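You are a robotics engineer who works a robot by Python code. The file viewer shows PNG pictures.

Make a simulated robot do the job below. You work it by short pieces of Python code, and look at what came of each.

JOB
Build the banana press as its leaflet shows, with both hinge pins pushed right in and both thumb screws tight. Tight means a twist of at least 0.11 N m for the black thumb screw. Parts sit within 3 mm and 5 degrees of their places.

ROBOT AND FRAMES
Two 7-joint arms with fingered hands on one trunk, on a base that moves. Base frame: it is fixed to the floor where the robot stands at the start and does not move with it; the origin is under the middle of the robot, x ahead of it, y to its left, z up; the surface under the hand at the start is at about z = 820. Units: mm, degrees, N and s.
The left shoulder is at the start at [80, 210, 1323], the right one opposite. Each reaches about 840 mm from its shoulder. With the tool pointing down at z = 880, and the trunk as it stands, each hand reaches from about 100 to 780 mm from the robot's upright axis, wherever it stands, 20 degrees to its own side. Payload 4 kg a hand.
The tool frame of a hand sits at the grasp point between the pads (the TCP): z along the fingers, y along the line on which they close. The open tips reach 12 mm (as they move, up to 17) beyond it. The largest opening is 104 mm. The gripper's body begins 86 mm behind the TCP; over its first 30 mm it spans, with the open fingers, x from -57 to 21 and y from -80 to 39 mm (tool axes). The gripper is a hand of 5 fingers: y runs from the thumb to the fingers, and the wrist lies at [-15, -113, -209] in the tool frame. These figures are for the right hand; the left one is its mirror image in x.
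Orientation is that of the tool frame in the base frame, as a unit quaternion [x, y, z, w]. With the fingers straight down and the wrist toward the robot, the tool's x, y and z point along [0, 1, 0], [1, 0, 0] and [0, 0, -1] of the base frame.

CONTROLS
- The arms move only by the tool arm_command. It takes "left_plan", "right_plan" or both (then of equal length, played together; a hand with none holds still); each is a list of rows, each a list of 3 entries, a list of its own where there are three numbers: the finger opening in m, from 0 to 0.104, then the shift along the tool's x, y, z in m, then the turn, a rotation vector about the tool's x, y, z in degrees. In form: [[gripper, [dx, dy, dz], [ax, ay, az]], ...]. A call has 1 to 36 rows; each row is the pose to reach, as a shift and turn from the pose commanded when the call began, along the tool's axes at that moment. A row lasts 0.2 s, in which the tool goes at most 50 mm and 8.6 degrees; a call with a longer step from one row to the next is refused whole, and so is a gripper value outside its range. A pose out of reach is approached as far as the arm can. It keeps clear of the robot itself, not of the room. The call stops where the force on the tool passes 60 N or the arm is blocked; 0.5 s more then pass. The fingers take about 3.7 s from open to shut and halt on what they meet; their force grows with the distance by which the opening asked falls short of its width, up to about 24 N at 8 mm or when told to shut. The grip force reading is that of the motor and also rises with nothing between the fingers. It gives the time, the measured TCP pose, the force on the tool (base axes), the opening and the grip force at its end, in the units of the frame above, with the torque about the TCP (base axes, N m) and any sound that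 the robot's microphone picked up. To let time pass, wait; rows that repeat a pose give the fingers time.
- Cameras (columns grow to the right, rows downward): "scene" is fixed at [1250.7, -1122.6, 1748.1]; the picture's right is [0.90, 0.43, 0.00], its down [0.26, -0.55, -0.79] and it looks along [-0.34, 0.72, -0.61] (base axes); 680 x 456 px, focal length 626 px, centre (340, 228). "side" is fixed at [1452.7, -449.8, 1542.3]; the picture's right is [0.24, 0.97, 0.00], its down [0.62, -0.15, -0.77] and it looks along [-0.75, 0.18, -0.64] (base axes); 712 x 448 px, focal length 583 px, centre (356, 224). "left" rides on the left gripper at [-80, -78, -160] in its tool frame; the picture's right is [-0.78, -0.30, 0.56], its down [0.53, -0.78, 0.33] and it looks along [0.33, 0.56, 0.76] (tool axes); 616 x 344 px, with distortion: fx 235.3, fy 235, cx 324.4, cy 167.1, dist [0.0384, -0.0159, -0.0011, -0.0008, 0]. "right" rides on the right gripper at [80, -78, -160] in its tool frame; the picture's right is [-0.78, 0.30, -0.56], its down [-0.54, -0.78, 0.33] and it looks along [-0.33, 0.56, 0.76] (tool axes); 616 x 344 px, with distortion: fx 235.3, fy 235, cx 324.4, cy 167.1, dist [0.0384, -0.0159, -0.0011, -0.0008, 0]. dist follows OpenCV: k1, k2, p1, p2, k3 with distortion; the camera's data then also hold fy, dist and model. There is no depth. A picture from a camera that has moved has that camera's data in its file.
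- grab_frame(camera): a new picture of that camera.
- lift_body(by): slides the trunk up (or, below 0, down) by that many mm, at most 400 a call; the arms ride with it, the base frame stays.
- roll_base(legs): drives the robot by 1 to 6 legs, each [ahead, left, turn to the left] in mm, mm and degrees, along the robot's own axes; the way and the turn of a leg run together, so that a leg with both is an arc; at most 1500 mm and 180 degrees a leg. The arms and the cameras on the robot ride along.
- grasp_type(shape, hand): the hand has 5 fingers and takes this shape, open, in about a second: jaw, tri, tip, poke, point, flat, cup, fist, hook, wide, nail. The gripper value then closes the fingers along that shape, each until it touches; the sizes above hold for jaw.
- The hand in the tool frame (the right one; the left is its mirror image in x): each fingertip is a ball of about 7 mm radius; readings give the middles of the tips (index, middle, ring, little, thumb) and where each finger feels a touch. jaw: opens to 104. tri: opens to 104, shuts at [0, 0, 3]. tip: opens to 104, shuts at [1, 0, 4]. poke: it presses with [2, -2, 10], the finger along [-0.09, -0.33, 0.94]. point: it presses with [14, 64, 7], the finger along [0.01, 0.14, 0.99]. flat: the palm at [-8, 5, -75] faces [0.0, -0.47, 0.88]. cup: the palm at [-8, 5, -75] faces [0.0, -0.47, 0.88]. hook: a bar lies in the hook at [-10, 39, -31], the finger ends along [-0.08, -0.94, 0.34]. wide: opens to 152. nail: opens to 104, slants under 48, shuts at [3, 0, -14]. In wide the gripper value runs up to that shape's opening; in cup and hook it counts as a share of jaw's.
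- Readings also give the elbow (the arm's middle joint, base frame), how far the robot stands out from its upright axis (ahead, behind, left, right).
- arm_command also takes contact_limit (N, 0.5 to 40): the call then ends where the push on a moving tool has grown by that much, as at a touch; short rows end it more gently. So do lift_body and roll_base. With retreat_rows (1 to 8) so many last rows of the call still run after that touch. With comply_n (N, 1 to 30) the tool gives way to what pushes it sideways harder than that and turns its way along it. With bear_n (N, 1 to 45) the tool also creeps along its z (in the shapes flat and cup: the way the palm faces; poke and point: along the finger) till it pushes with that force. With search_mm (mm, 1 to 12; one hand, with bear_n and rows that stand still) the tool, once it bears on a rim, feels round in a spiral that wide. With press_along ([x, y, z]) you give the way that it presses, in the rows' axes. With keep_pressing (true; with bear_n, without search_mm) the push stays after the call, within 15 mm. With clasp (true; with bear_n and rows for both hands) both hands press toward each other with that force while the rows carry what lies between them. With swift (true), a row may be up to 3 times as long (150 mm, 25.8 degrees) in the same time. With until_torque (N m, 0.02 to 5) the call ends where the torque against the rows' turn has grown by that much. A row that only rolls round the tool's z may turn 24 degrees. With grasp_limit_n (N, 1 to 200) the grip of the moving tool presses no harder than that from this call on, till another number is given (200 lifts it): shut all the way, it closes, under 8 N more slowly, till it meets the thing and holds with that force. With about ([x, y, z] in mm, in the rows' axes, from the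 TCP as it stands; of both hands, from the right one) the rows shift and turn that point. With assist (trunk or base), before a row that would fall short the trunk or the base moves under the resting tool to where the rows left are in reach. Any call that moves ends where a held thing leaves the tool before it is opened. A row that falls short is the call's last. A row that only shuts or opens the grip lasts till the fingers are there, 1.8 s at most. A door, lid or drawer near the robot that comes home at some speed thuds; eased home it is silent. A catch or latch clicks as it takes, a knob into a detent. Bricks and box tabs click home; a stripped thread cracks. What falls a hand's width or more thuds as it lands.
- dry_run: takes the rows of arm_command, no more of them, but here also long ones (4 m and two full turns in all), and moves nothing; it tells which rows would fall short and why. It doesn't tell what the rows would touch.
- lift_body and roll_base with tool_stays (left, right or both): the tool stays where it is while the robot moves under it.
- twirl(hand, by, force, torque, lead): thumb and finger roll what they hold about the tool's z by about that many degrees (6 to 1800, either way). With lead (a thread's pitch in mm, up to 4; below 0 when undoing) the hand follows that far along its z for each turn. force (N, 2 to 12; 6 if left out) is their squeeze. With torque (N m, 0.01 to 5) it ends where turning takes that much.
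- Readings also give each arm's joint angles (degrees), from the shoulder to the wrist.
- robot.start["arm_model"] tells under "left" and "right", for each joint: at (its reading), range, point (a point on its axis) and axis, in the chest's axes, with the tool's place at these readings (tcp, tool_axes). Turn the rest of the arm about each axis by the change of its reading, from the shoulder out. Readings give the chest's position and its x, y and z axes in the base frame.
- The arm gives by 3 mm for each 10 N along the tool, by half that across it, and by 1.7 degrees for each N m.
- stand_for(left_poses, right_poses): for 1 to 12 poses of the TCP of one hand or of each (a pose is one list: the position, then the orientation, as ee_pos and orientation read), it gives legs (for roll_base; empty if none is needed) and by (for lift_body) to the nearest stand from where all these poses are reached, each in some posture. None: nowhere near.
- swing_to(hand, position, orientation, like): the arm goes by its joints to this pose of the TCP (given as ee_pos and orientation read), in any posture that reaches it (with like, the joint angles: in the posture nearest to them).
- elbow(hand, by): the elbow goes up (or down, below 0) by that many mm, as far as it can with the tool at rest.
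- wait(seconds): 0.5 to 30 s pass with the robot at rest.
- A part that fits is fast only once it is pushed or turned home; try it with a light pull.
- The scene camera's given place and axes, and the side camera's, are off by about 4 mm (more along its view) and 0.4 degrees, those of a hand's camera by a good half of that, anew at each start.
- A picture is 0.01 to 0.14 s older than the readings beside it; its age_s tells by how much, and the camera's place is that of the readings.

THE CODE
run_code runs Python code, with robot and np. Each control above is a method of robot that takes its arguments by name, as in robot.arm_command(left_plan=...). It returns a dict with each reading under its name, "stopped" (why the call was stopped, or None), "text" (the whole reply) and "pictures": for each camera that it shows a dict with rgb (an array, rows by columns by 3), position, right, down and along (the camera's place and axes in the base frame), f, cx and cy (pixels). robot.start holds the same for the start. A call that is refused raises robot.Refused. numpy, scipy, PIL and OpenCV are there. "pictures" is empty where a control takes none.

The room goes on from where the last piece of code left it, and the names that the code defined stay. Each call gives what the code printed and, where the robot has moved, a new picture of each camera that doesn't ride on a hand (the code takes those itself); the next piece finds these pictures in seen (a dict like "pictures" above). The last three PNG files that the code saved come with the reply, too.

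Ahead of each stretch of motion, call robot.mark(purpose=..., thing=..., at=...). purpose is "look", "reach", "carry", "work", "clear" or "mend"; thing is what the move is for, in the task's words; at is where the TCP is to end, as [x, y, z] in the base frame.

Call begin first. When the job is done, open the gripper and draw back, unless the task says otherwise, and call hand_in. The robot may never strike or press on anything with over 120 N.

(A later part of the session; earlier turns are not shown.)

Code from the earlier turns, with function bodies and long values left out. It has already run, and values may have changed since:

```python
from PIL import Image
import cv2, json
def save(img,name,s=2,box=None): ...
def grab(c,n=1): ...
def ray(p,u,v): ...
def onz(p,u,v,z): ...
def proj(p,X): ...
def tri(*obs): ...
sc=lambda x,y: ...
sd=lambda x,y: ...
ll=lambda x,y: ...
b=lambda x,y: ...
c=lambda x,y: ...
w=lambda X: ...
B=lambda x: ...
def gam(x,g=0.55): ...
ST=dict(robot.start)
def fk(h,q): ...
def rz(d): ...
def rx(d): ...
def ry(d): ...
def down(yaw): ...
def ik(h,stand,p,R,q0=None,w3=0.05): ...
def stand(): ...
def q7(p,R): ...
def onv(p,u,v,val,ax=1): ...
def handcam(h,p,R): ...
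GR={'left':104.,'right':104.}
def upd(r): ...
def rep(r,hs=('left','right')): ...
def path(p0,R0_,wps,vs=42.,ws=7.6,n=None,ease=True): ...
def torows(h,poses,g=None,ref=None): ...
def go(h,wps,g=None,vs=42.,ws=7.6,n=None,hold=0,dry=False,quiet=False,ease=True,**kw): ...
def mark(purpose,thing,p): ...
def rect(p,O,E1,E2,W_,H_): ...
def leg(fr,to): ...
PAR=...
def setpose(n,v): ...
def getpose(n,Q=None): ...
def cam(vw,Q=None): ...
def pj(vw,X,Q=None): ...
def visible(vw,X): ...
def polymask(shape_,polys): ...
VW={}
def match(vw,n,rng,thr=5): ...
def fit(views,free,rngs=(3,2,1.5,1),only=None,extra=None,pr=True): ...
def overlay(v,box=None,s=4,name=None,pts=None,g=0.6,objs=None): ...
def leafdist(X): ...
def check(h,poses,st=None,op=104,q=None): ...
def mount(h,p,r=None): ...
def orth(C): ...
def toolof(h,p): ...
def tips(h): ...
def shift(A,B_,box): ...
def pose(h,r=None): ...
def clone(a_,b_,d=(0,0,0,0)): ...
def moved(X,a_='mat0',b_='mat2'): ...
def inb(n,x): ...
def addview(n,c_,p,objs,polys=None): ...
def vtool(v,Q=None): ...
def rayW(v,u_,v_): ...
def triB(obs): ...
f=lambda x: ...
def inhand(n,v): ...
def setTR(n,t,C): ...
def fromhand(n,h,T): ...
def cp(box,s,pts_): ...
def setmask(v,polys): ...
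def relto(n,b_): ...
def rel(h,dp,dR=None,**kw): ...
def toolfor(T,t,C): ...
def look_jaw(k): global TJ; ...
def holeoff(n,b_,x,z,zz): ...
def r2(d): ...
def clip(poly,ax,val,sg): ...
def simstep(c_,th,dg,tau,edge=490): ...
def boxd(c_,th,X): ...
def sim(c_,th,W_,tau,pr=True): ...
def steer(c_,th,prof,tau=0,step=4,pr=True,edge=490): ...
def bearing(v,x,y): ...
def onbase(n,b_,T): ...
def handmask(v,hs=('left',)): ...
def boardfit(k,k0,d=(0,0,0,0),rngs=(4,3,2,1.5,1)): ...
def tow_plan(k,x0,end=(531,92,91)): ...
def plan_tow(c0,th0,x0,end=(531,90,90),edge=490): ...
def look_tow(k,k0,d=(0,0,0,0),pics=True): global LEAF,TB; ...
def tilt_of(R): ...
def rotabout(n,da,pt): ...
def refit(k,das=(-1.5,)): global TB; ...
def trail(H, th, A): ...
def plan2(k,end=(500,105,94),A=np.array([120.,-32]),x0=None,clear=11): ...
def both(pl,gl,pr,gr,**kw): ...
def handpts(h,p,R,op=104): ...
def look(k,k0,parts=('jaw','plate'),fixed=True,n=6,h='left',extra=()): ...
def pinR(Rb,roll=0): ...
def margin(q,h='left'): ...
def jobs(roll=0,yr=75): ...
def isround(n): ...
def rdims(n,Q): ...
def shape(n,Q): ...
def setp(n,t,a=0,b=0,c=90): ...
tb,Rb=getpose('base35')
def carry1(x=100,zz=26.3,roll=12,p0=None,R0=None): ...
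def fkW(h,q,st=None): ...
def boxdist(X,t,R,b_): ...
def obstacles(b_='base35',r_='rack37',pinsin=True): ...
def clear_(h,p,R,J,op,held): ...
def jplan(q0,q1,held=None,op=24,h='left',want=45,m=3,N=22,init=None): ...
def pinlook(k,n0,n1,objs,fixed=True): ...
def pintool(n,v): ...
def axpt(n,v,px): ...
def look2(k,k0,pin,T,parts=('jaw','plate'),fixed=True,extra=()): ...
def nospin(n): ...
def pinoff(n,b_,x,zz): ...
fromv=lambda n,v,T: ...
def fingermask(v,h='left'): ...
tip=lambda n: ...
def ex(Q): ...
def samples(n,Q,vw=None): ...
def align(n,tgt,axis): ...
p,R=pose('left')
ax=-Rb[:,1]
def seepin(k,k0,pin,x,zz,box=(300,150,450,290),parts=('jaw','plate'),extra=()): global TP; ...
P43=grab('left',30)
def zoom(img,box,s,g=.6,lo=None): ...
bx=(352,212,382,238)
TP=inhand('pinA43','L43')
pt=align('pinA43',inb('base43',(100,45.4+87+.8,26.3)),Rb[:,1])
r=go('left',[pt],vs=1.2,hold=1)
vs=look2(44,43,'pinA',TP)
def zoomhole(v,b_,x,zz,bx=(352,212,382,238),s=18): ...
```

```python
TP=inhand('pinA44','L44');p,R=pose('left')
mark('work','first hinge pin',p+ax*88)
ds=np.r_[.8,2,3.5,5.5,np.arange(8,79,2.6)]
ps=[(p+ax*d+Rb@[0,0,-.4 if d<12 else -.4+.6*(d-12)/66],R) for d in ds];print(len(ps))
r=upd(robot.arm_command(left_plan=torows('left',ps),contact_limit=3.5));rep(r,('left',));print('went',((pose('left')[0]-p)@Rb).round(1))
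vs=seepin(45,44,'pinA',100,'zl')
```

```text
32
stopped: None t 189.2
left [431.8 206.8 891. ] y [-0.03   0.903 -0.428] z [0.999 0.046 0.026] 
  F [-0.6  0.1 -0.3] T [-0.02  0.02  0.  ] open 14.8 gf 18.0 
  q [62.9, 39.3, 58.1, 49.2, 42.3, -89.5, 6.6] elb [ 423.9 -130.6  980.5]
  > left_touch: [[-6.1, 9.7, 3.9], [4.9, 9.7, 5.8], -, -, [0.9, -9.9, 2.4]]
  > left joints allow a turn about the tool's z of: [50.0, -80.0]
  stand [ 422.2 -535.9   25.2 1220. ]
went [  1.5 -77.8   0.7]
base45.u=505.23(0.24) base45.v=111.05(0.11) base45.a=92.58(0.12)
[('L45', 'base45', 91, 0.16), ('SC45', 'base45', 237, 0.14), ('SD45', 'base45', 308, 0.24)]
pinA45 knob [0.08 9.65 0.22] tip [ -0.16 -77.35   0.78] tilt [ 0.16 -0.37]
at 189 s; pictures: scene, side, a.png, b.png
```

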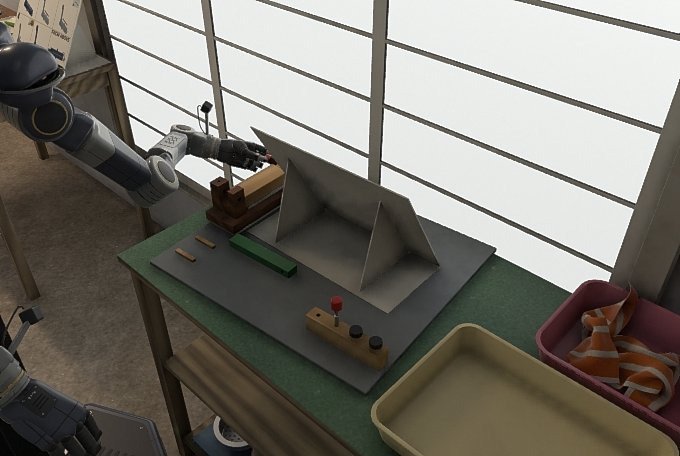

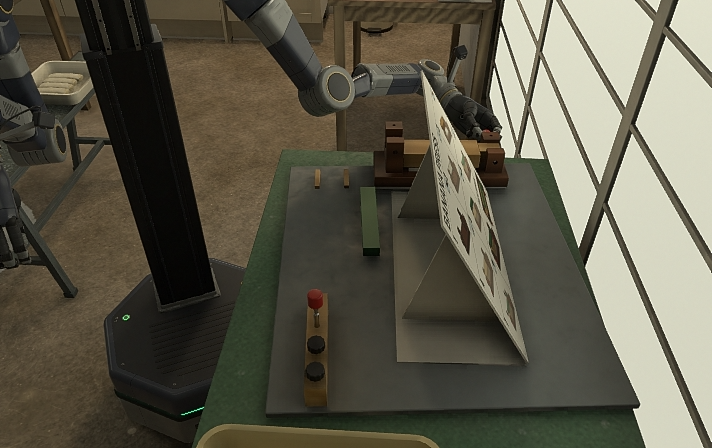

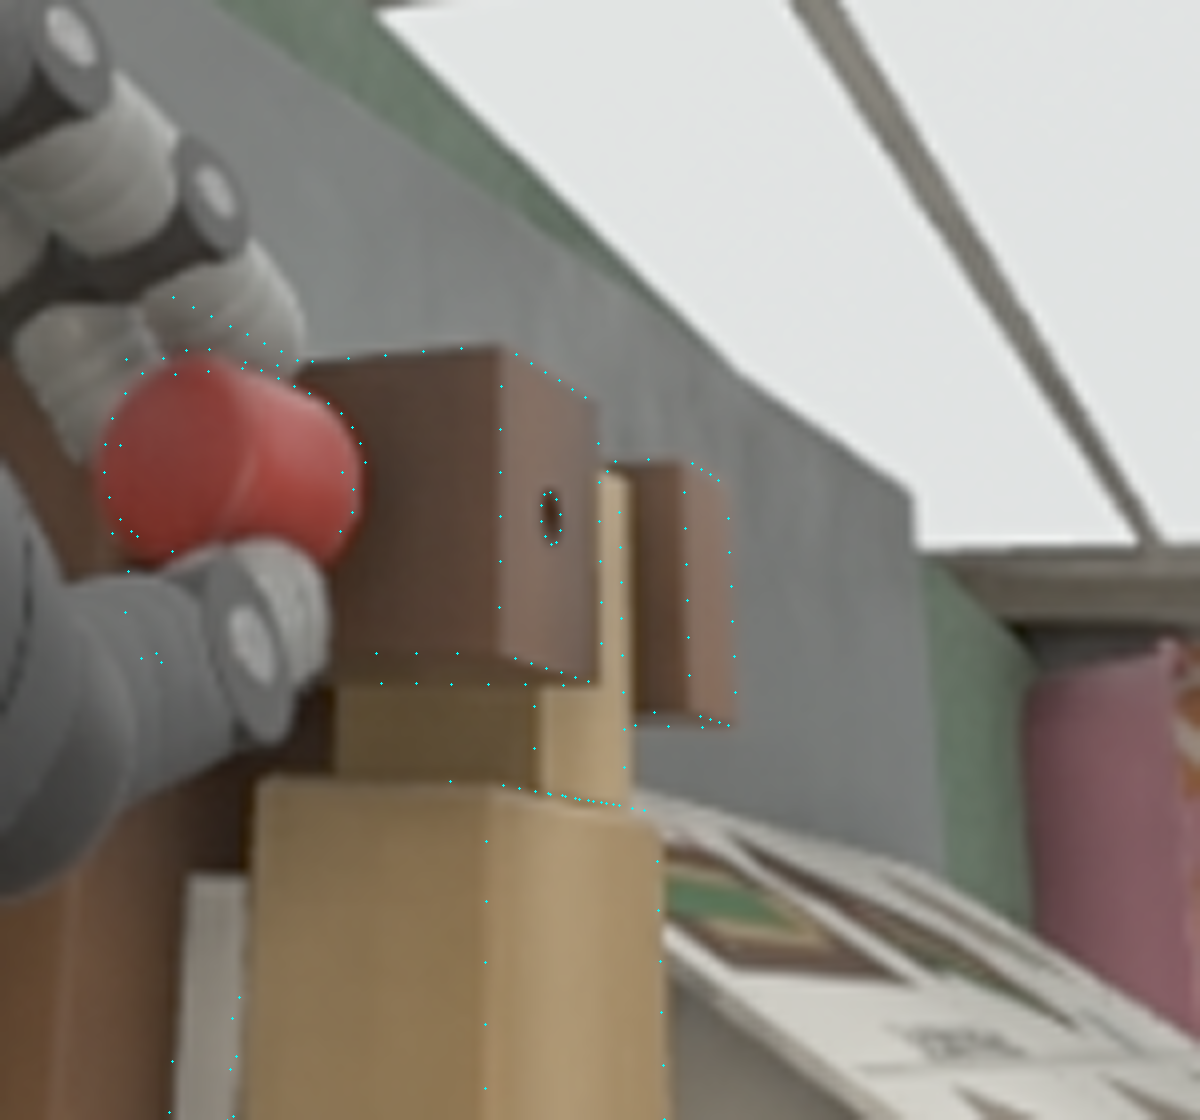

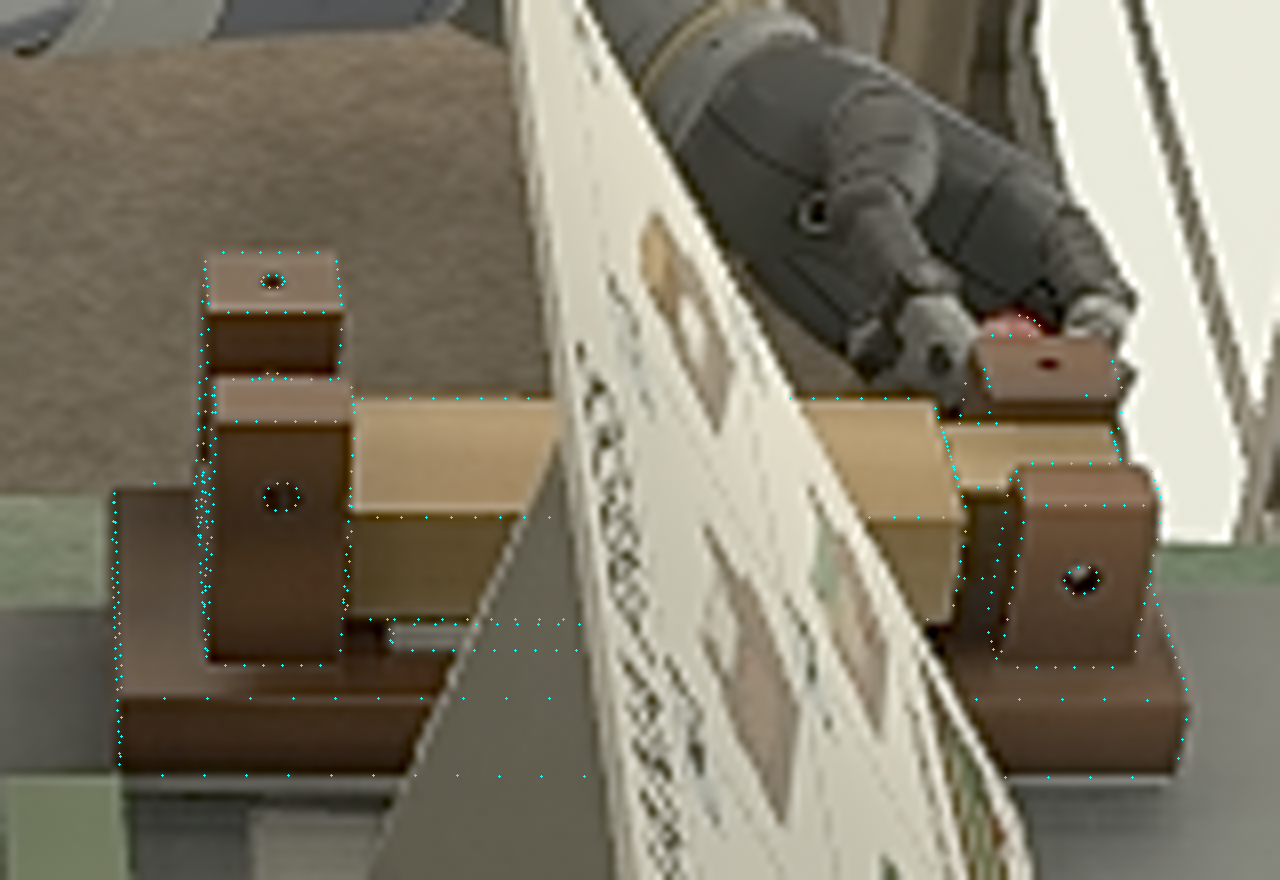

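```python
p,R=pose('left')
ds=[1.5,3.8,6,7.8,9,10,10.8,11.6,12.3,13]
r=upd(robot.arm_command(left_plan=torows('left',[(p+ax*d,R) for d in ds]),contact_limit=3.2));rep(r,('left',));print('went',((pose('left')[0]-p)@Rb).round(1))
vs=seepin(46,45,'pinA',100,'zl')
```

```text
stopped: stopped in row 9 (left hand): the force on the tool changed by as much as was asked; the commanded pose now lies on the row's line, as far along as the tool got t 191.5
left [440.3 206.4 890.1] y [-0.03   0.903 -0.428] z [0.999 0.046 0.026] 
  F [-1.1 -0.   0.1] T [ 0.02  0.01 -0.01] open 15.2 gf 17.6 
  q [61.1, 38.7, 58.4, 50.1, 42.9, -88.7, 7.0] elb [ 430.5 -135.   980.5]
  > left_touch: [[-6.5, 9.3, 3.5], [5.5, 9.3, 5.9], -, -, [-1.2, -9.7, 2.8]]
  > left joints allow a turn about the tool's z of: [50.0, -80.0]
  > stopped in row 9 (left hand): the force on the tool changed by as much as was asked; the commanded pose now lies on the row's line, as far along as the tool got
  stand [ 422.2 -535.9   25.2 1220. ]
went [-0.8 -8.4 -0.9]
base46.u=505.27(0.23) base46.v=111.08(0.11) base46.a=92.56(0.12)
[('L46', 'base46', 82, 0.16), ('SC46', 'base46', 239, 0.14), ('SD46', 'base46', 307, 0.24)]
pinA46 knob [-0.03  1.14 -0.43] tip [ -0.23 -85.86   0.01] tilt [ 0.14 -0.29]
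at 192 s; pictures: scene, side, a.png, b.png
```

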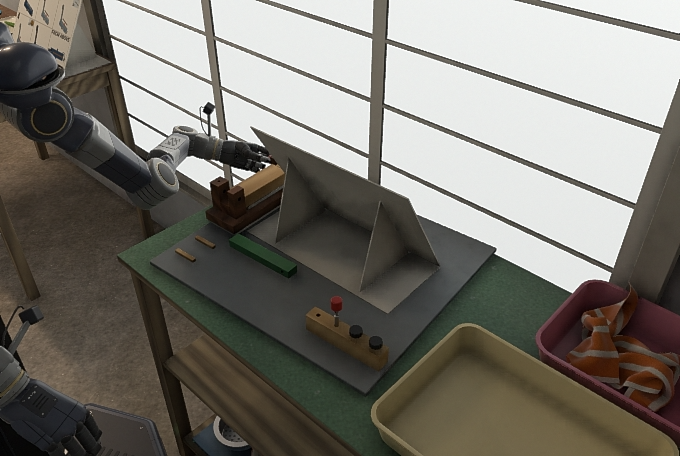

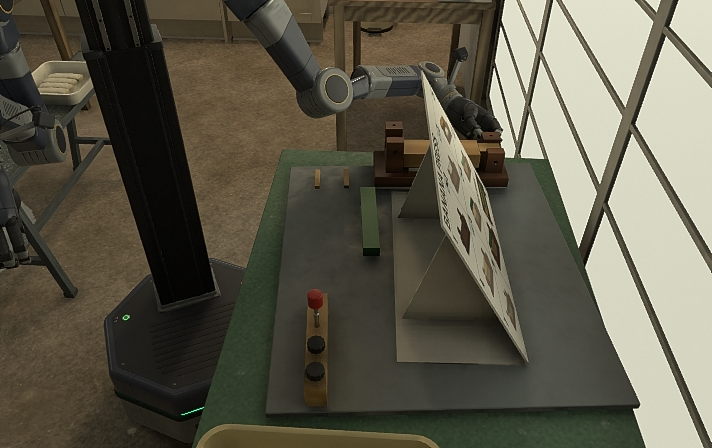

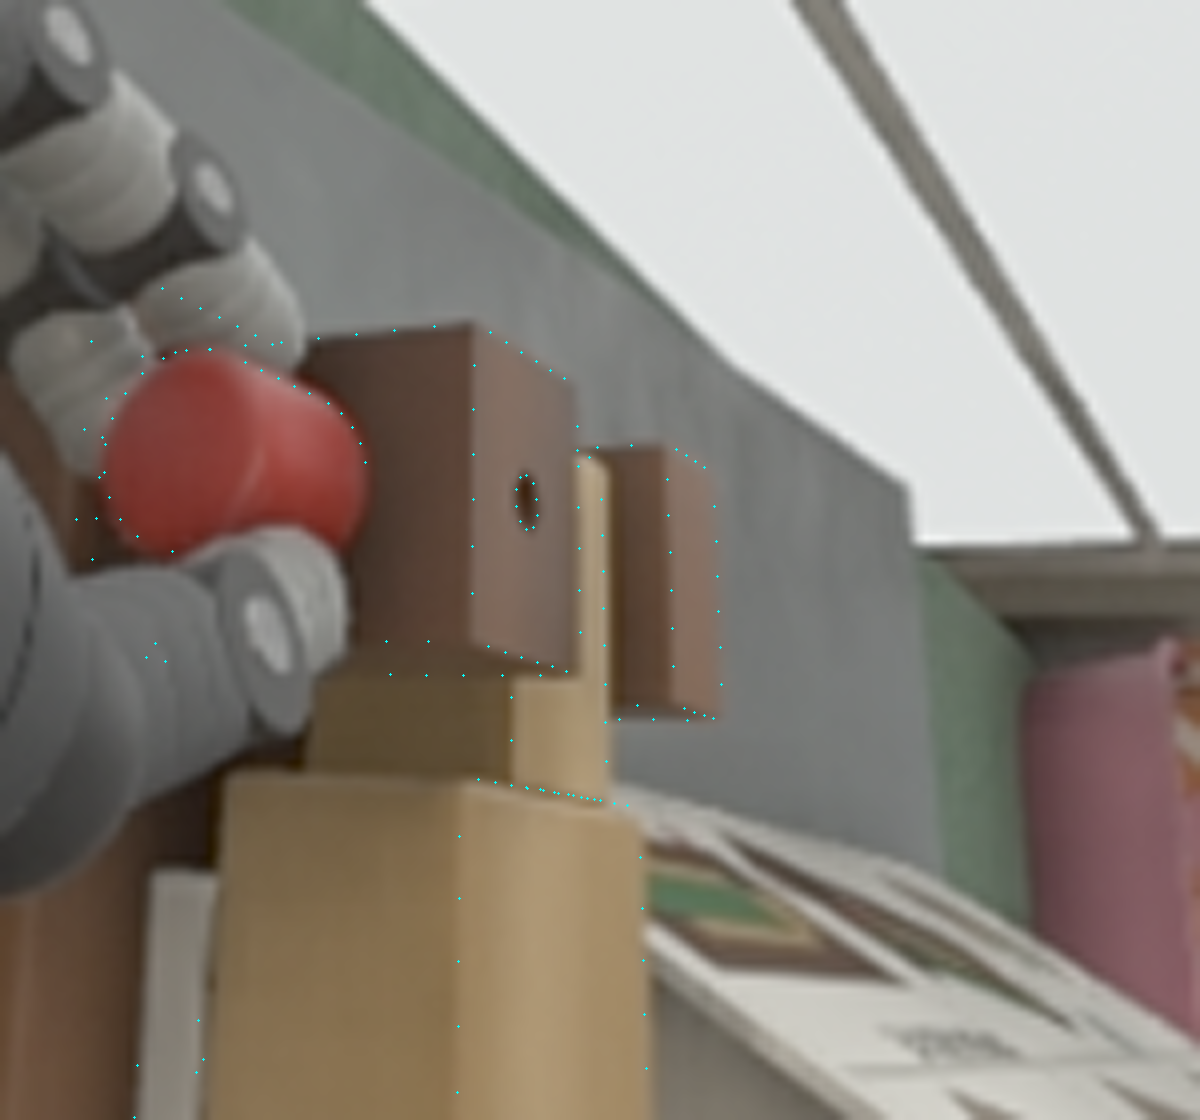

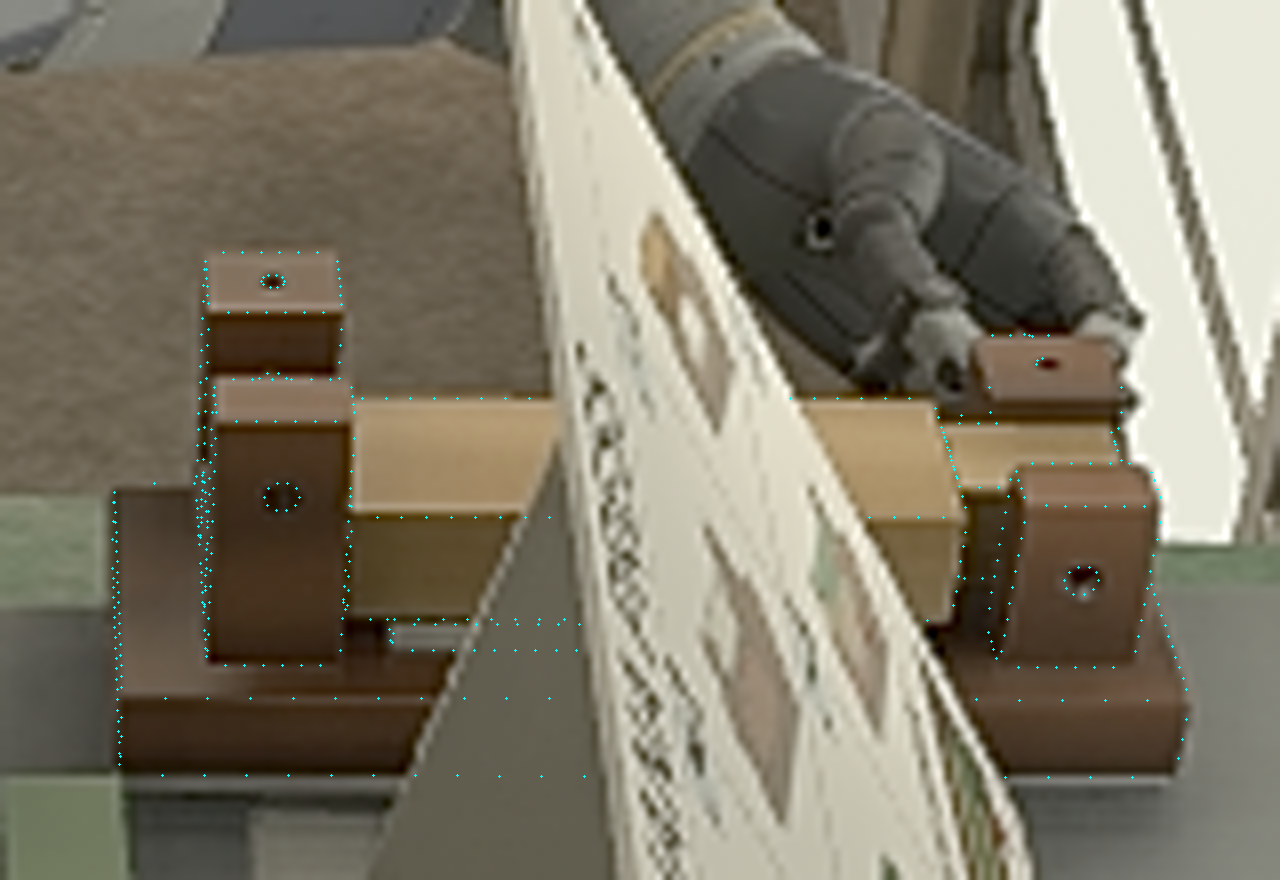

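```python
PAR['pL']=86.
s0=stand()
def leverG(lean,tilt,xg=-66,zg=14.5):
    # tool pose in the lever's frame
    return np.array([xg,0,zg]),down(90)@rx(-lean)@ry(tilt)
tg,Rg_=getpose('green37');tb,Rb=getpose('base46');tG=inb('base46',(-100,0,50.4-PAR['gz']));RG=Rb@rz(180)
for zc in(1220,1275):
  st=s0[:3]+(zc,)
  for lean,tilt in((0,0),(8,0),(8,10),(6,18)):
    a,Ra=leverG(lean,tilt);out=[]
    for t_,R_,q0 in((tg,Rg_,[14,3,0,104,-31,-86,55]),(tG,RG,[65,32,9,82,35,-100,-80]),(tG+[0,0,45],RG,[65,32,9,82,35,-100,-80])):
        q,e,J=ik('left',st,t_+R_@a,R_@Ra,q0);X,rad=handpts('left',t_+R_@a,R_@Ra,44);out.append((q.astype(int).tolist(),e,round((leafdist(X)-rad).min())))
    print(zc,lean,tilt,(RG@Ra)[:,2].round(2),out)
st=s0[:3]+(1275,)
for n,(p_,R_) in jobs(-25,72).items():
    if n=='s2': R_=down(30)
    q,e,J=ik('left',st,p_,R_,[70,0,40,80,80,-90,0] if n[:2]=='p2' else [20,10,0,90,0,-60,0]);print('  ',n,q,e,margin(q),J[1],round(np.linalg.norm(J[2]-J[0])))
```

```text
1220 0 0 [-0. -0. -1.] [([9, 11, -3, 101, -32, -93, 55], 0.0, 113), ([62, 34, 6, 87, 37, -115, -72], 0.0, 15), ([75, 40, -12, 88, 50, -115, -61], 0.0, 2)]
1220 8 0 [ 0.14  0.01 -0.99] [([7, 7, -5, 101, -40, -88, 61], 0.0, 122), ([64, 32, 9, 85, 44, -114, -75], 0.0, 21), ([73, 37, -3, 88, 53, -115, -65], 0.0, 6)]
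1220 8 10 [ 0.13  0.18 -0.98] [([5, 14, -6, 94, -44, -97, 57], 0.0, 122), ([64, 26, 9, 94, 44, -108, -79], 0.0, 24), ([64, 32, 9, 97, 45, -114, -73], 0.0, 9)]
1220 6 18 [ 0.08  0.31 -0.95] [([5, 19, -7, 88, -45, -103, 53], 0.0, 121), ([64, 21, 8, 101, 42, -102, -82], 0.0, 20), ([64, 27, 8, 103, 43, -109, -77], 0.0, 11)]
1275 0 0 [-0. -0. -1.] [([10, 7, -3, 94, -32, -83, 61], 0.0, 113), ([63, 29, 6, 82, 36, -107, -78], 0.0, 15), ([62, 33, 6, 86, 37, -114, -73], 0.0, 2)]
1275 8 0 [ 0.14  0.01 -0.99] [([7, 4, -5, 94, -41, -80, 68], 0.0, 122), ([65, 28, 9, 80, 43, -107, -81], 0.0, 21), ([64, 31, 9, 85, 44, -112, -76], 0.0, 6)]
1275 8 10 [ 0.13  0.18 -0.98] [([5, 11, -6, 87, -44, -89, 65], 0.0, 122), ([65, 21, 8, 89, 43, -100, -86], 0.0, 24), ([64, 25, 9, 93, 44, -106, -80], 0.0, 9)]
1275 6 18 [ 0.08  0.31 -0.95] [([4, 16, -7, 80, -45, -95, 61], 0.0, 121), ([64, 16, 7, 96, 42, -94, -89], 0.0, 20), ([64, 20, 8, 100, 42, -101, -84], 0.0, 11)]
   pA [ -9.  41.  -6.  65. -28. -87.  58.] 0.0 28.0 [ 582. -259. 1037.] 484
   pBup [-10.  54.  -6.  54. -27. -89.  58.] 0.0 26.0 [ 629. -251. 1083.] 516
   s2 [ -7.  64.  -5.  16.  -7. -44.  18.] 0.0 14.0 [ 653. -227. 1126.] 589
   p1pre [ 92.  47.  37.  15.  46. -83.  -9.] 0.0 13.0 [ 320. -120. 1060.] 589
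   p1in [ 73.  36.  39.  36.  55. -80.  -0.] 0.0 34.0 [ 395. -148. 1023.] 558
   p2pre [  85.    9.   37.   74.   66. -106.    6.] 0.0 9.0 [ 406. -278.  976.] 456
   p2in [ 69.  -5.  31.  85.  78. -86.  12.] 0.0 29.0 [ 419. -355.  978.] 414
   gp [ 11.   6.  -4.  95. -32. -83.  60.] 0.0 32.0 [ 414. -304.  975.] 374
   gs [  61.   30.    9.   80.   34. -107.  -79.] 0.0 8.0 [ 418. -179. 1006.] 433
   sl [ 54.  33.  12.  79.   3. -75. -16.] 0.0 40.0 [ 438. -170. 1012.] 439
   st [ 41.  -0.  16. 124.   4. -87.  -6.] 0.0 23.0 [ 403. -331.  975.] 246
at 192 s; pictures: none, as the robot has not moved
```

```python
p,R=pose('left');pb=p-ax*38+[0,-4,8]
mark('clear','first hinge pin',pb)
ps=[(p,R)]+path(p,R,[(p-ax*16,R),(pb,R)],vs=12)
r=upd(robot.arm_command(left_plan=torows('left',ps,[32]+[44]*(len(ps)-1))));GR['left']=44;rep(r,('left',))
vs=look(47,46,('jaw','plate','pinA'),n=12)
fit(vs,['L47:uvzabc','base47:uva'],rngs=(3,2,1.5,1),only=['base47'])
def onaxis(n,b_,x,zz):
    def ex(Q):
        tb,Rb=getpose(b_,Q);o=Rb.T@(getpose(n,Q)[0]-tb)-[x,0,Q[zz]-.2];return o[[0,2]]/.15
    return ex
fit(vs[:1],['pinA47:uvz'],rngs=(1.5,1,1),only=['pinA47'],extra=onaxis('pinA47','base47',100,'zl'));pinoff('pinA47','base47',100,'zl')
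overlay('L47',(290,150,440,290),8,'a.png');overlay('SD47',(450,120,520,190),12,'b.png')
```

```text
stopped: None t 193.9
left [403.6 200.5 899.6] y [-0.032  0.903 -0.429] z [0.999 0.048 0.025] 
  F [ 0.2 -0.8  0.3] T [ 0.02  0.01 -0.03] open 44.0 gf 0.0 
  q [67.4, 40.4, 57.0, 48.9, 41.1, -93.0, 6.8] elb [ 407.5 -127.1  986.6]
  > left joints allow a turn about the tool's z of: [50.0, -80.0]
  stand [ 422.2 -535.9   25.2 1220. ]
base47.u=505.40(0.24) base47.v=111.01(0.11) base47.a=92.49(0.12)
[('L47', 'base47', 100, 0.23), ('SC47', 'base47', 241, 0.13), ('SD47', 'base47', 308, 0.24)]
pinA47.u=454.19(0.52) pinA47.v=208.87(0.13) pinA47.z=890.28(0.15)
[('L47', 'pinA47', 26, 0.13)]
pinA47 knob [-0.03  1.55 -0.21] tip [ -0.14 -84.45   0.23] tilt [ 0.07 -0.29]
at 194 s; pictures: scene, side, a.png, b.png
```

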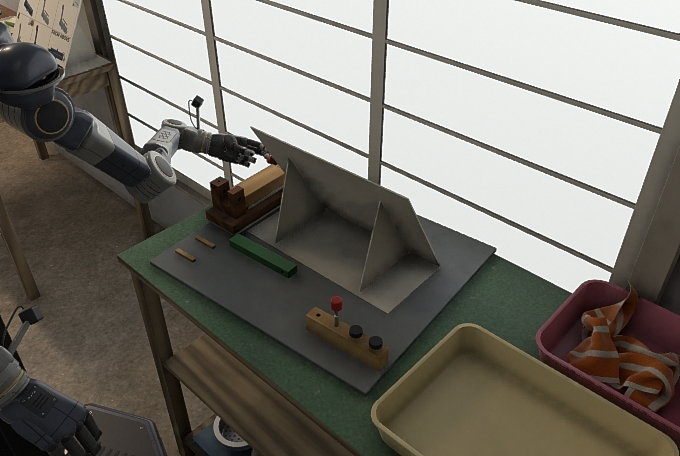

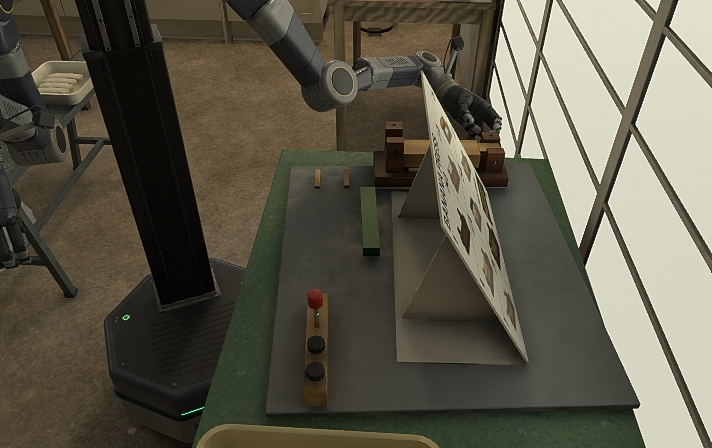

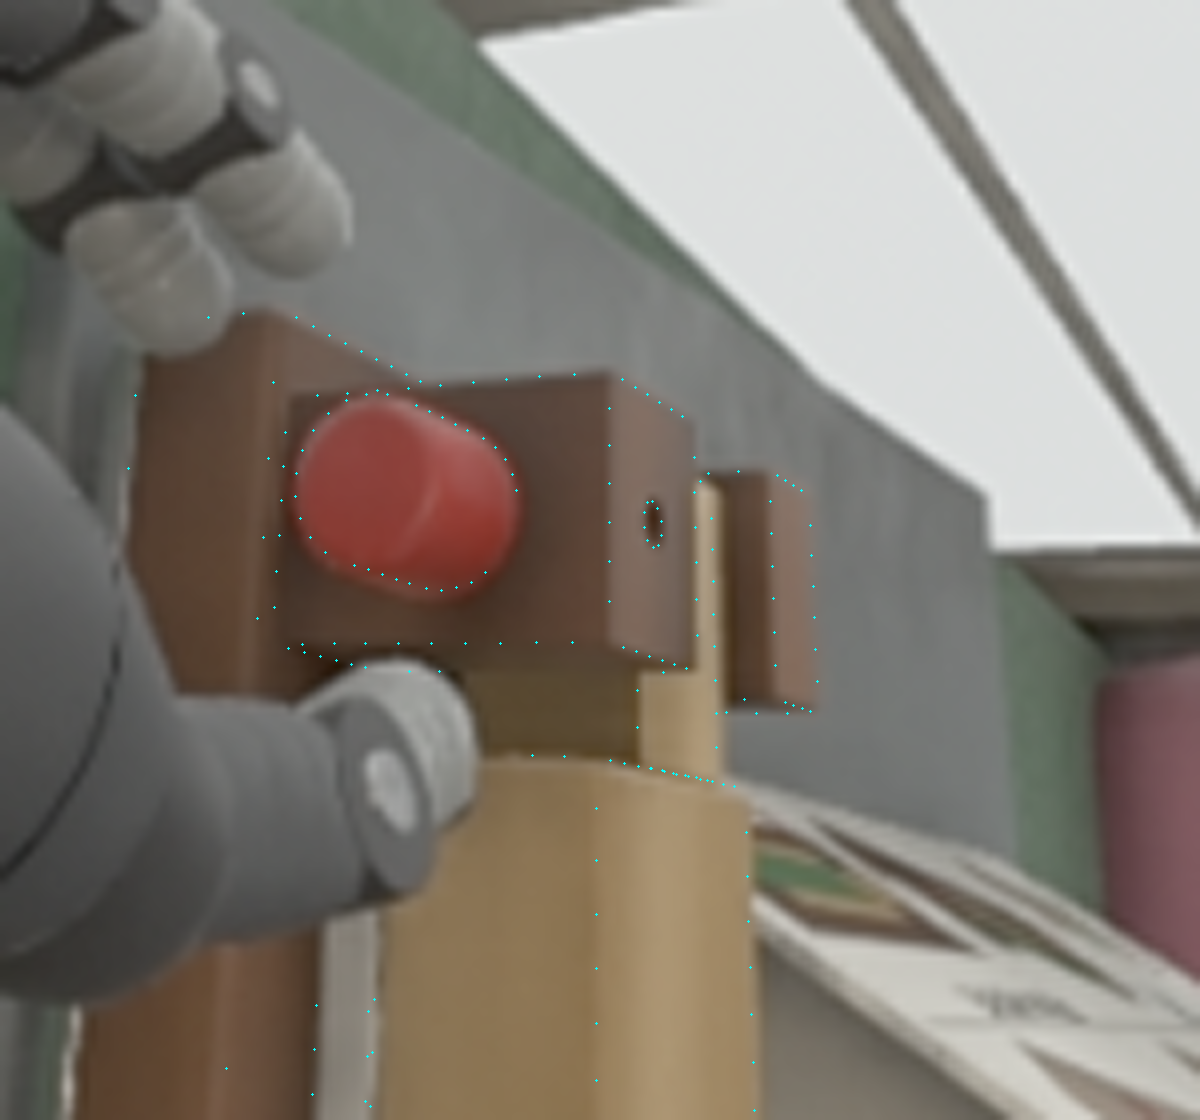

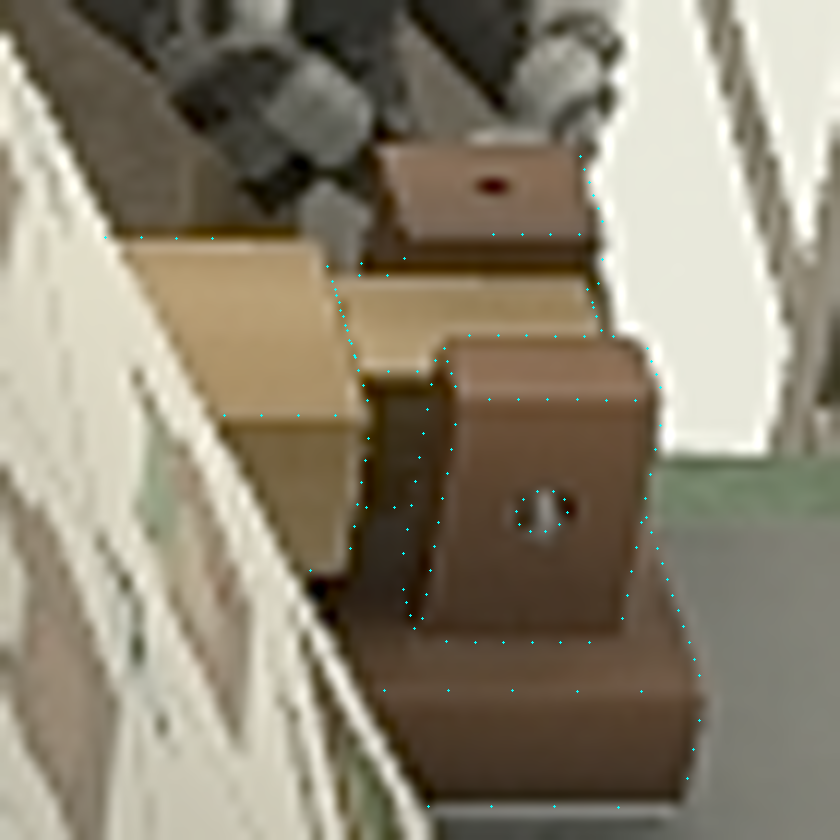

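```python
fit(vs[:1],['pinA47:uvz','kr','kh'],rngs=(2.5,2,1.5,1),only=['pinA47'],extra=onaxis('pinA47','base47',100,'zl'));pinoff('pinA47','base47',100,'zl')
overlay('L47',(315,185,385,240),14,'a.png')
a,Ra=leverG(8,14);pg=tg+Rg_@a;Rgp=Rg_@Ra;print(pg,tg)
pre=pg+[0,0,45]
qb,e,J=ik('left',stand(),pre,Rgp,[10,14,0,94,-44,-97,55]);print(qb,e)
OBS=obstacles('base47')+[('knob',*getpose('base47'),(88,112,45,68,15,38))]
W2,Q2=jplan(ST['left_joint angles'],qb,None,op=44,init=[[75,25,45,90,45,-100,0],[60,5,30,125,30,-95,10],[30,5,10,120,-10,-95,40]])
go('left',W2[1:-1]+[(pre,Rgp)],dry=True)
```

```text
pinA47.u=453.81(1.34) pinA47.v=208.82(0.16) pinA47.z=890.26(0.15) kr=10.58(0.29) kh=19.05(1.72)
[('L47', 'pinA47', 25, 0.13)]
pinA47 knob [-0.06  1.94 -0.23] tip [ -0.17 -84.06   0.21] tilt [ 0.07 -0.29]
[673.67326671 -32.63441236 845.59551718] [739.50781838 -27.96410117 831.09551718]
[   3.   20.   -5.   96.  -47. -105.   49.] 0.0
cost 59.9 ['leaf', 'table', 'board', 'press', 'posts', 'rack', 'stand', 'pinB', 'knob']
[409. 201. 901.] [1.   0.04 0.03] [ 67.  40.  57.  49.  41. -93.   7.] [139.  33.  44.  34.  35. 422. 202. 469.  13.]
[394. 183. 917.] [ 0.98  0.04 -0.17] [ 68.  36.  47.  63.  42. -95.  12.] [151.  67.  68.  59.  50. 424. 215. 472.  31.]
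[397. 163. 941.] [ 0.94  0.02 -0.35] [ 69.  32.  37.  77.  41. -96.  18.] [147.  74.  61.  74.  48. 427. 230. 476.  39.]
[409. 138. 963.] [ 0.85  0.02 -0.52] [ 70.  28.  27.  91.  39. -98.  22.] [134.  64.  53.  88.  45. 432. 216. 483.  56.]
[421. 111. 981.] [ 0.74  0.05 -0.67] [ 72.  24.  17. 105.  33. -99.  27.] [123.  55.  47. 102.  48. 439. 201. 491.  83.]
[440.  82. 992.] [ 0.62  0.09 -0.78] [  72.   20.    9.  117.   25. -100.   31.] [111.  49.  44. 111.  48. 442. 182. 494. 111.]
[473.  51. 999.] [ 0.5   0.12 -0.86] [  66.   16.    2.  127.   13. -101.   35.] [ 85.  44.  45. 117.  45. 427. 149. 469. 141.]
[520.  14. 998.] [ 0.4   0.13 -0.91] [  53.   11.   -3.  134.   -1. -101.   39.] [ 56.  44.  52. 119.  47. 375. 106. 417. 179.]
[563. -22. 993.] [ 0.32  0.13 -0.94] [  36.    8.   -6.  137.  -16. -102.   43.] [ 45.  50.  64. 116.  44. 328.  68. 370. 222.]
[599. -47. 979.] [ 0.22  0.14 -0.97] [  21.    7.   -7.  134.  -29. -102.   46.] [ 68.  53.  68. 108.  51. 290.  40. 332. 255.]
[629. -52. 955.] [ 0.08  0.15 -0.98] [  12.    9.   -7.  125.  -38. -103.   48.] [ 85.  51.  62.  99.  68. 255.  18. 273. 270.]
[655. -44. 924.] [-0.08  0.14 -0.99] [   6.   14.   -6.  111.  -43. -104.   48.] [ 94.  50.  56.  95.  72. 200.   8. 206. 275.]
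[675. -32. 892.] [-0.25  0.12 -0.96] [   3.   20.   -5.   96.  -47. -105.   49.] [ 99.  53.  38.  99.  87. 133.  -6. 140. 279.]
18 rows every row is in reach
left fingertips at the last pose, as now bent (base frame): [[650.0, -196.0, 887.0], [634.0, -193.0, 891.0], [622.0, -236.0, 947.0], [612.0, -236.0, 956.0], [629.0, -251.0, 881.0]]
at 194 s; pictures: scene, side, a.png
```

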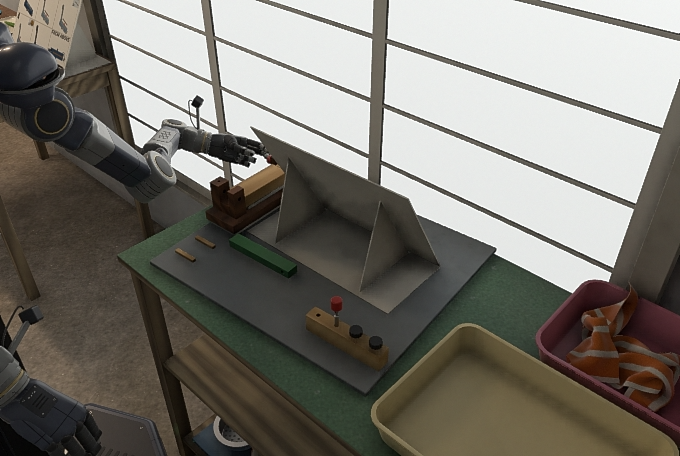

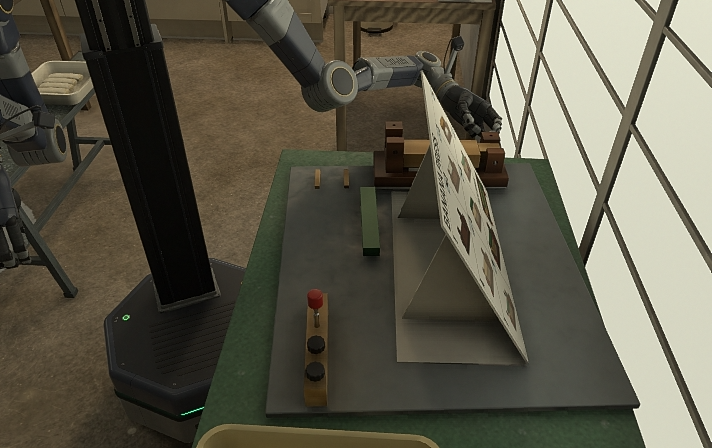

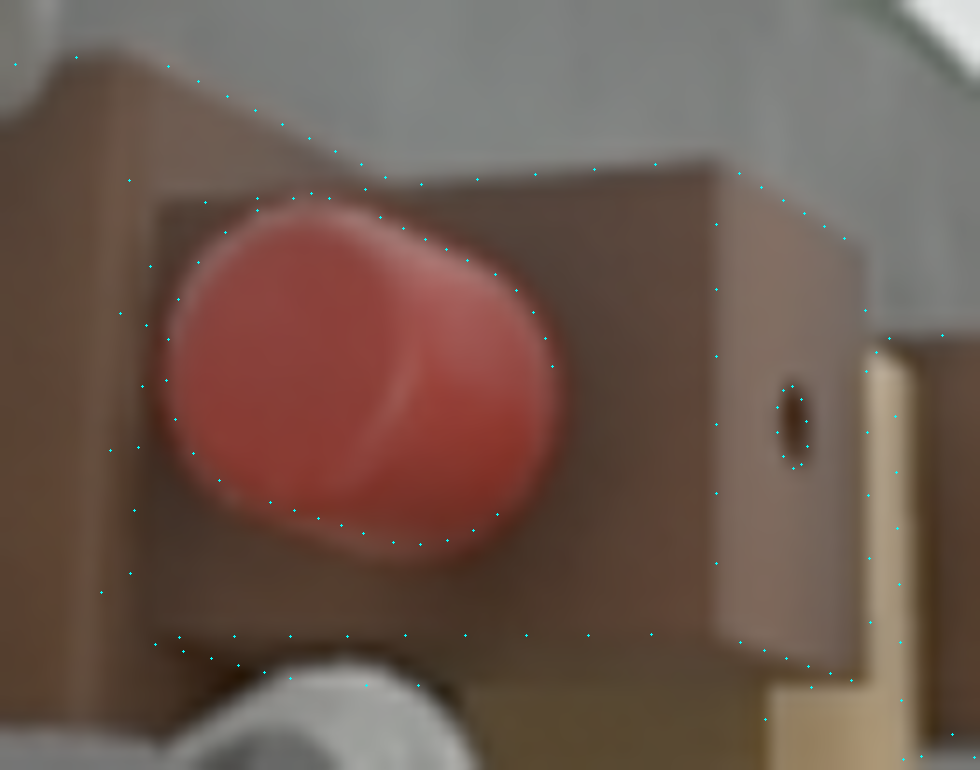

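```python
PAR['kr']=10.7;PAR['kh']=19.8
mark('reach','green lever',pg)
pre=pg+[0,0,36]
r=go('left',W2[1:-1]+[(pre,Rgp)],g=46)
clone('green37','green48');clone('mat37','mat48');o=['green48','mat48','base47','jaw47','rack37']
addview('L48','left',grab('left',8),o);addview('SC48','scene',grab('scene',8),o);addview('SD48','side',grab('side',8),o);handmask('SC48');handmask('SD48')
fit(['L48','SC48','SD48'],['L48:uvzabc'],rngs=(3,2,1.5,1));print((vtool('L48')[0]-pose('left')[0]).round(2))
overlay('L48',None,2.6,'a.png')
```

```text
stopped: None t 198.0
left [676.  -34.3 880.1] y [-0.068  0.987  0.146] z [-0.255  0.124 -0.959] 
  F [ 0.5  0.6 -0.2] T [0.03 0.02 0.03] open 45.5 gf 0.2 
  q [0.1, 19.5, -2.2, 94.0, -48.0, -103.2, 50.8] elb [ 475.7 -278.5  930.2]
  > left joints allow a turn about the tool's z of: [260.0, -130.0]
  stand [ 422.2 -535.9   25.2 1220.3]

[('L48', 'green48', 71, 0.27), ('L48', 'base47', 26, 0.38), ('SC48', 'green48', 80, 0.12), ('SC48', 'mat48', 100, 0.37), ('SC48', 'base47', 47, 0.12), ('SC48', 'jaw47', 55, 0.25), ('SC48', 'rack37', 96, 0.12), ('SD48', 'green48', 98, 0.25), ('SD48', 'mat48', 148, 0.12), ('SD48', 'base47', 252, 0.25), ('SD48', 'jaw47', 68, 0.37), ('SD48', 'rack37', 89, 0.25)]
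[-0.52 -0.26 -0.79]
at 198 s; pictures: scene, side, a.png
```

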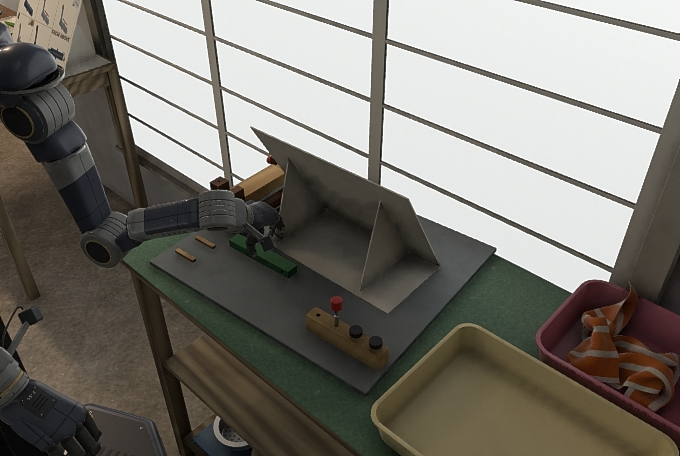

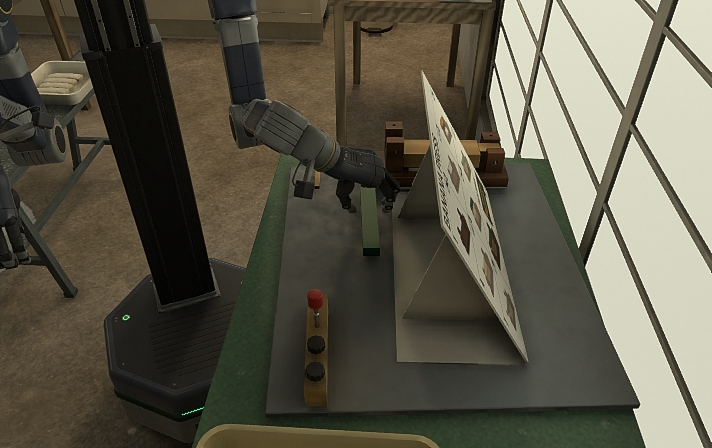

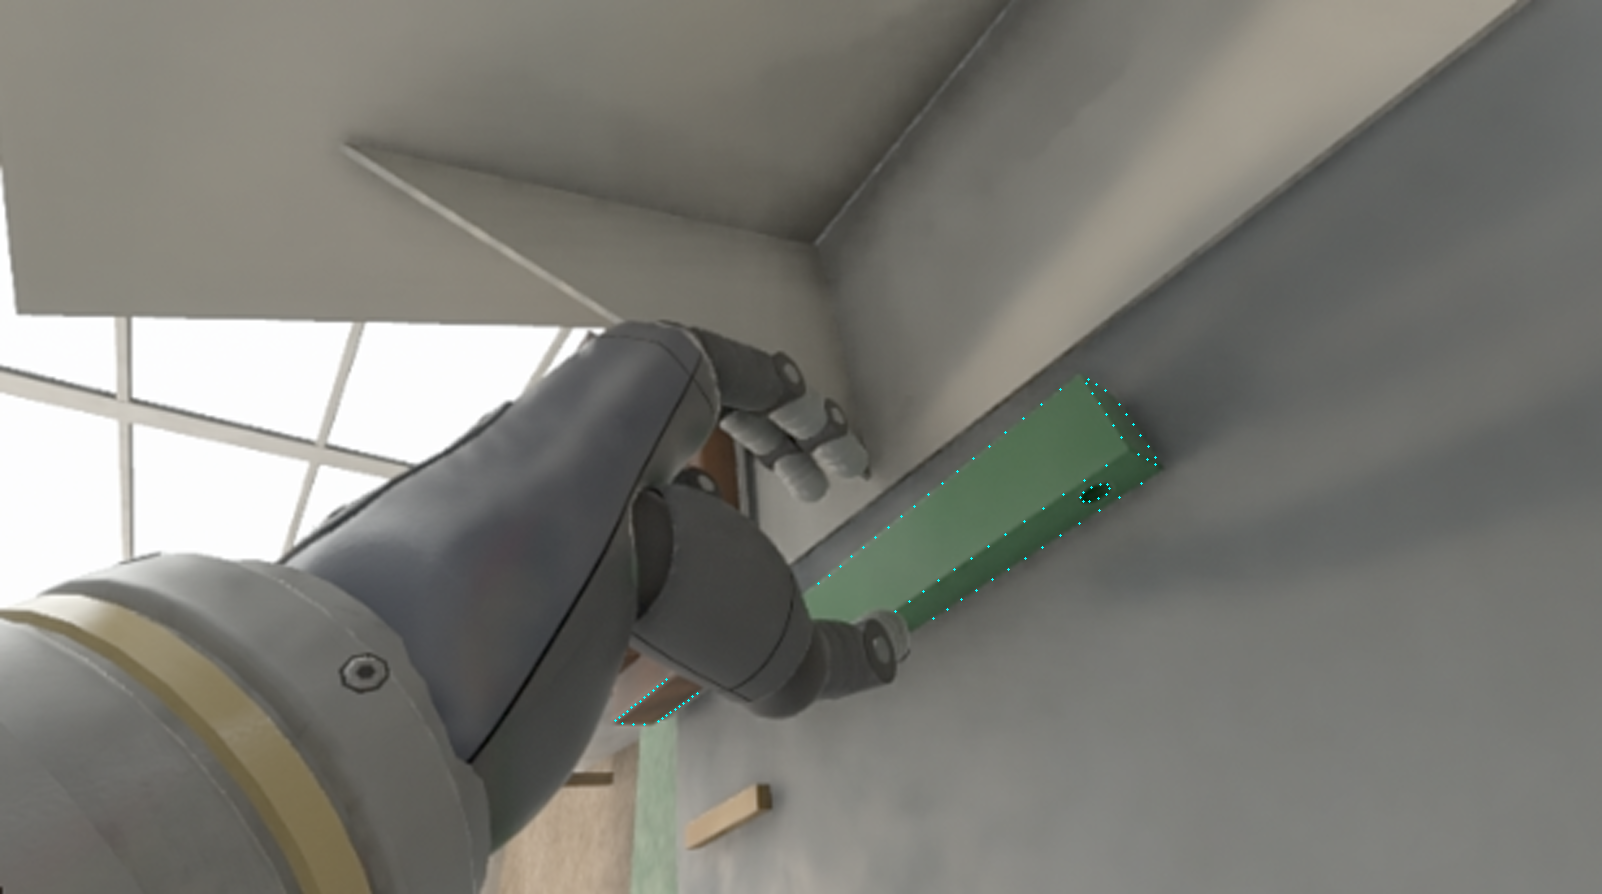

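```python
a,Ra=leverG(4,12,-68,15.3);pg=tg+Rg_@a;Rgp=Rg_@Ra
for dz in(0,38):
    q,e,J=ik('left',stand(),tG+RG@a+[0,-dz*.55,dz],RG@Ra,[65,32,9,82,35,-100,-80]);X,rad=handpts('left',tG+RG@a+[0,-dz*.55,dz],RG@Ra,42);print(q,e,(leafdist(X)-rad).min().round())
dv=vtool('L48')[0]-pose('left')[0]
ps=path(*pose('left'),[(pg-dv,Rgp)],vs=11);n=len(ps)
r=upd(robot.arm_command(left_plan=torows('left',ps+ps[-1:]*2,[40]*n+[21,21]),grasp_limit_n=9));GR['left']=21;rep(r,('left',))
clone('green48','green49');o=['green49','mat48','base47','rack37']
addview('L49','left',grab('left',8),o);addview('SC49','scene',grab('scene',8),o);addview('SD49','side',grab('side',8),o);handmask('SC49');handmask('SD49')
fit(['L49','SC49','SD49'],['L49:uvzabc','green49:uvac'],rngs=(3,2,1.5,1),only=['green49','base47']);TG=inhand('green49','L49');print(TG[0].round(1))
overlay('L49',(240,100,520,300),5,'a.png')
```

```text
[  63.   26.    7.   96.   40. -107.  -79.] 0.0 17.0
[  63.   28.    7.  103.   42. -114.  -73.] 0.0 18.0
stopped: None t 201.6
left [669.9 -31.7 846.3] y [-0.072  0.995  0.065] z [-0.212  0.049 -0.976] 
  F [0.9 0.2 1.4] T [-0.02 -0.04  0.04] open 26.3 gf 9.3 
  q [1.8, 16.9, 0.3, 92.9, -42.3, -98.7, 52.2] elb [ 463.2 -282.3  926.4]
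  > left_mean force: [-0.06, -0.02, 0.17]
  > left_touch: [[-8.4, 14.5, 3.1], [8.9, 15.1, 3.0], -, -, [-0.7, -14.3, 2.9]]
  > right_mean force: [0.04, -0.13, 0.12]
  > left joints allow a turn about the tool's z of: [250.0, -130.0]
  stand [ 422.2 -535.9   25.2 1220.4]
green49.u=739.10(0.31) green49.v=-24.97(0.25) green49.a=4.50(0.13) green49.c=0.73(0.64)
[('L49', 'green49', 68, 0.19), ('L49', 'base47', 38, 0.15), ('SC49', 'green49', 65, 0.11), ('SC49', 'base47', 78, 0.12), ('SD49', 'green49', 64, 0.19), ('SD49', 'base47', 289, 0.25)]
[-71.    0.2  -0. ]
at 202 s; pictures: scene, side, a.png
```

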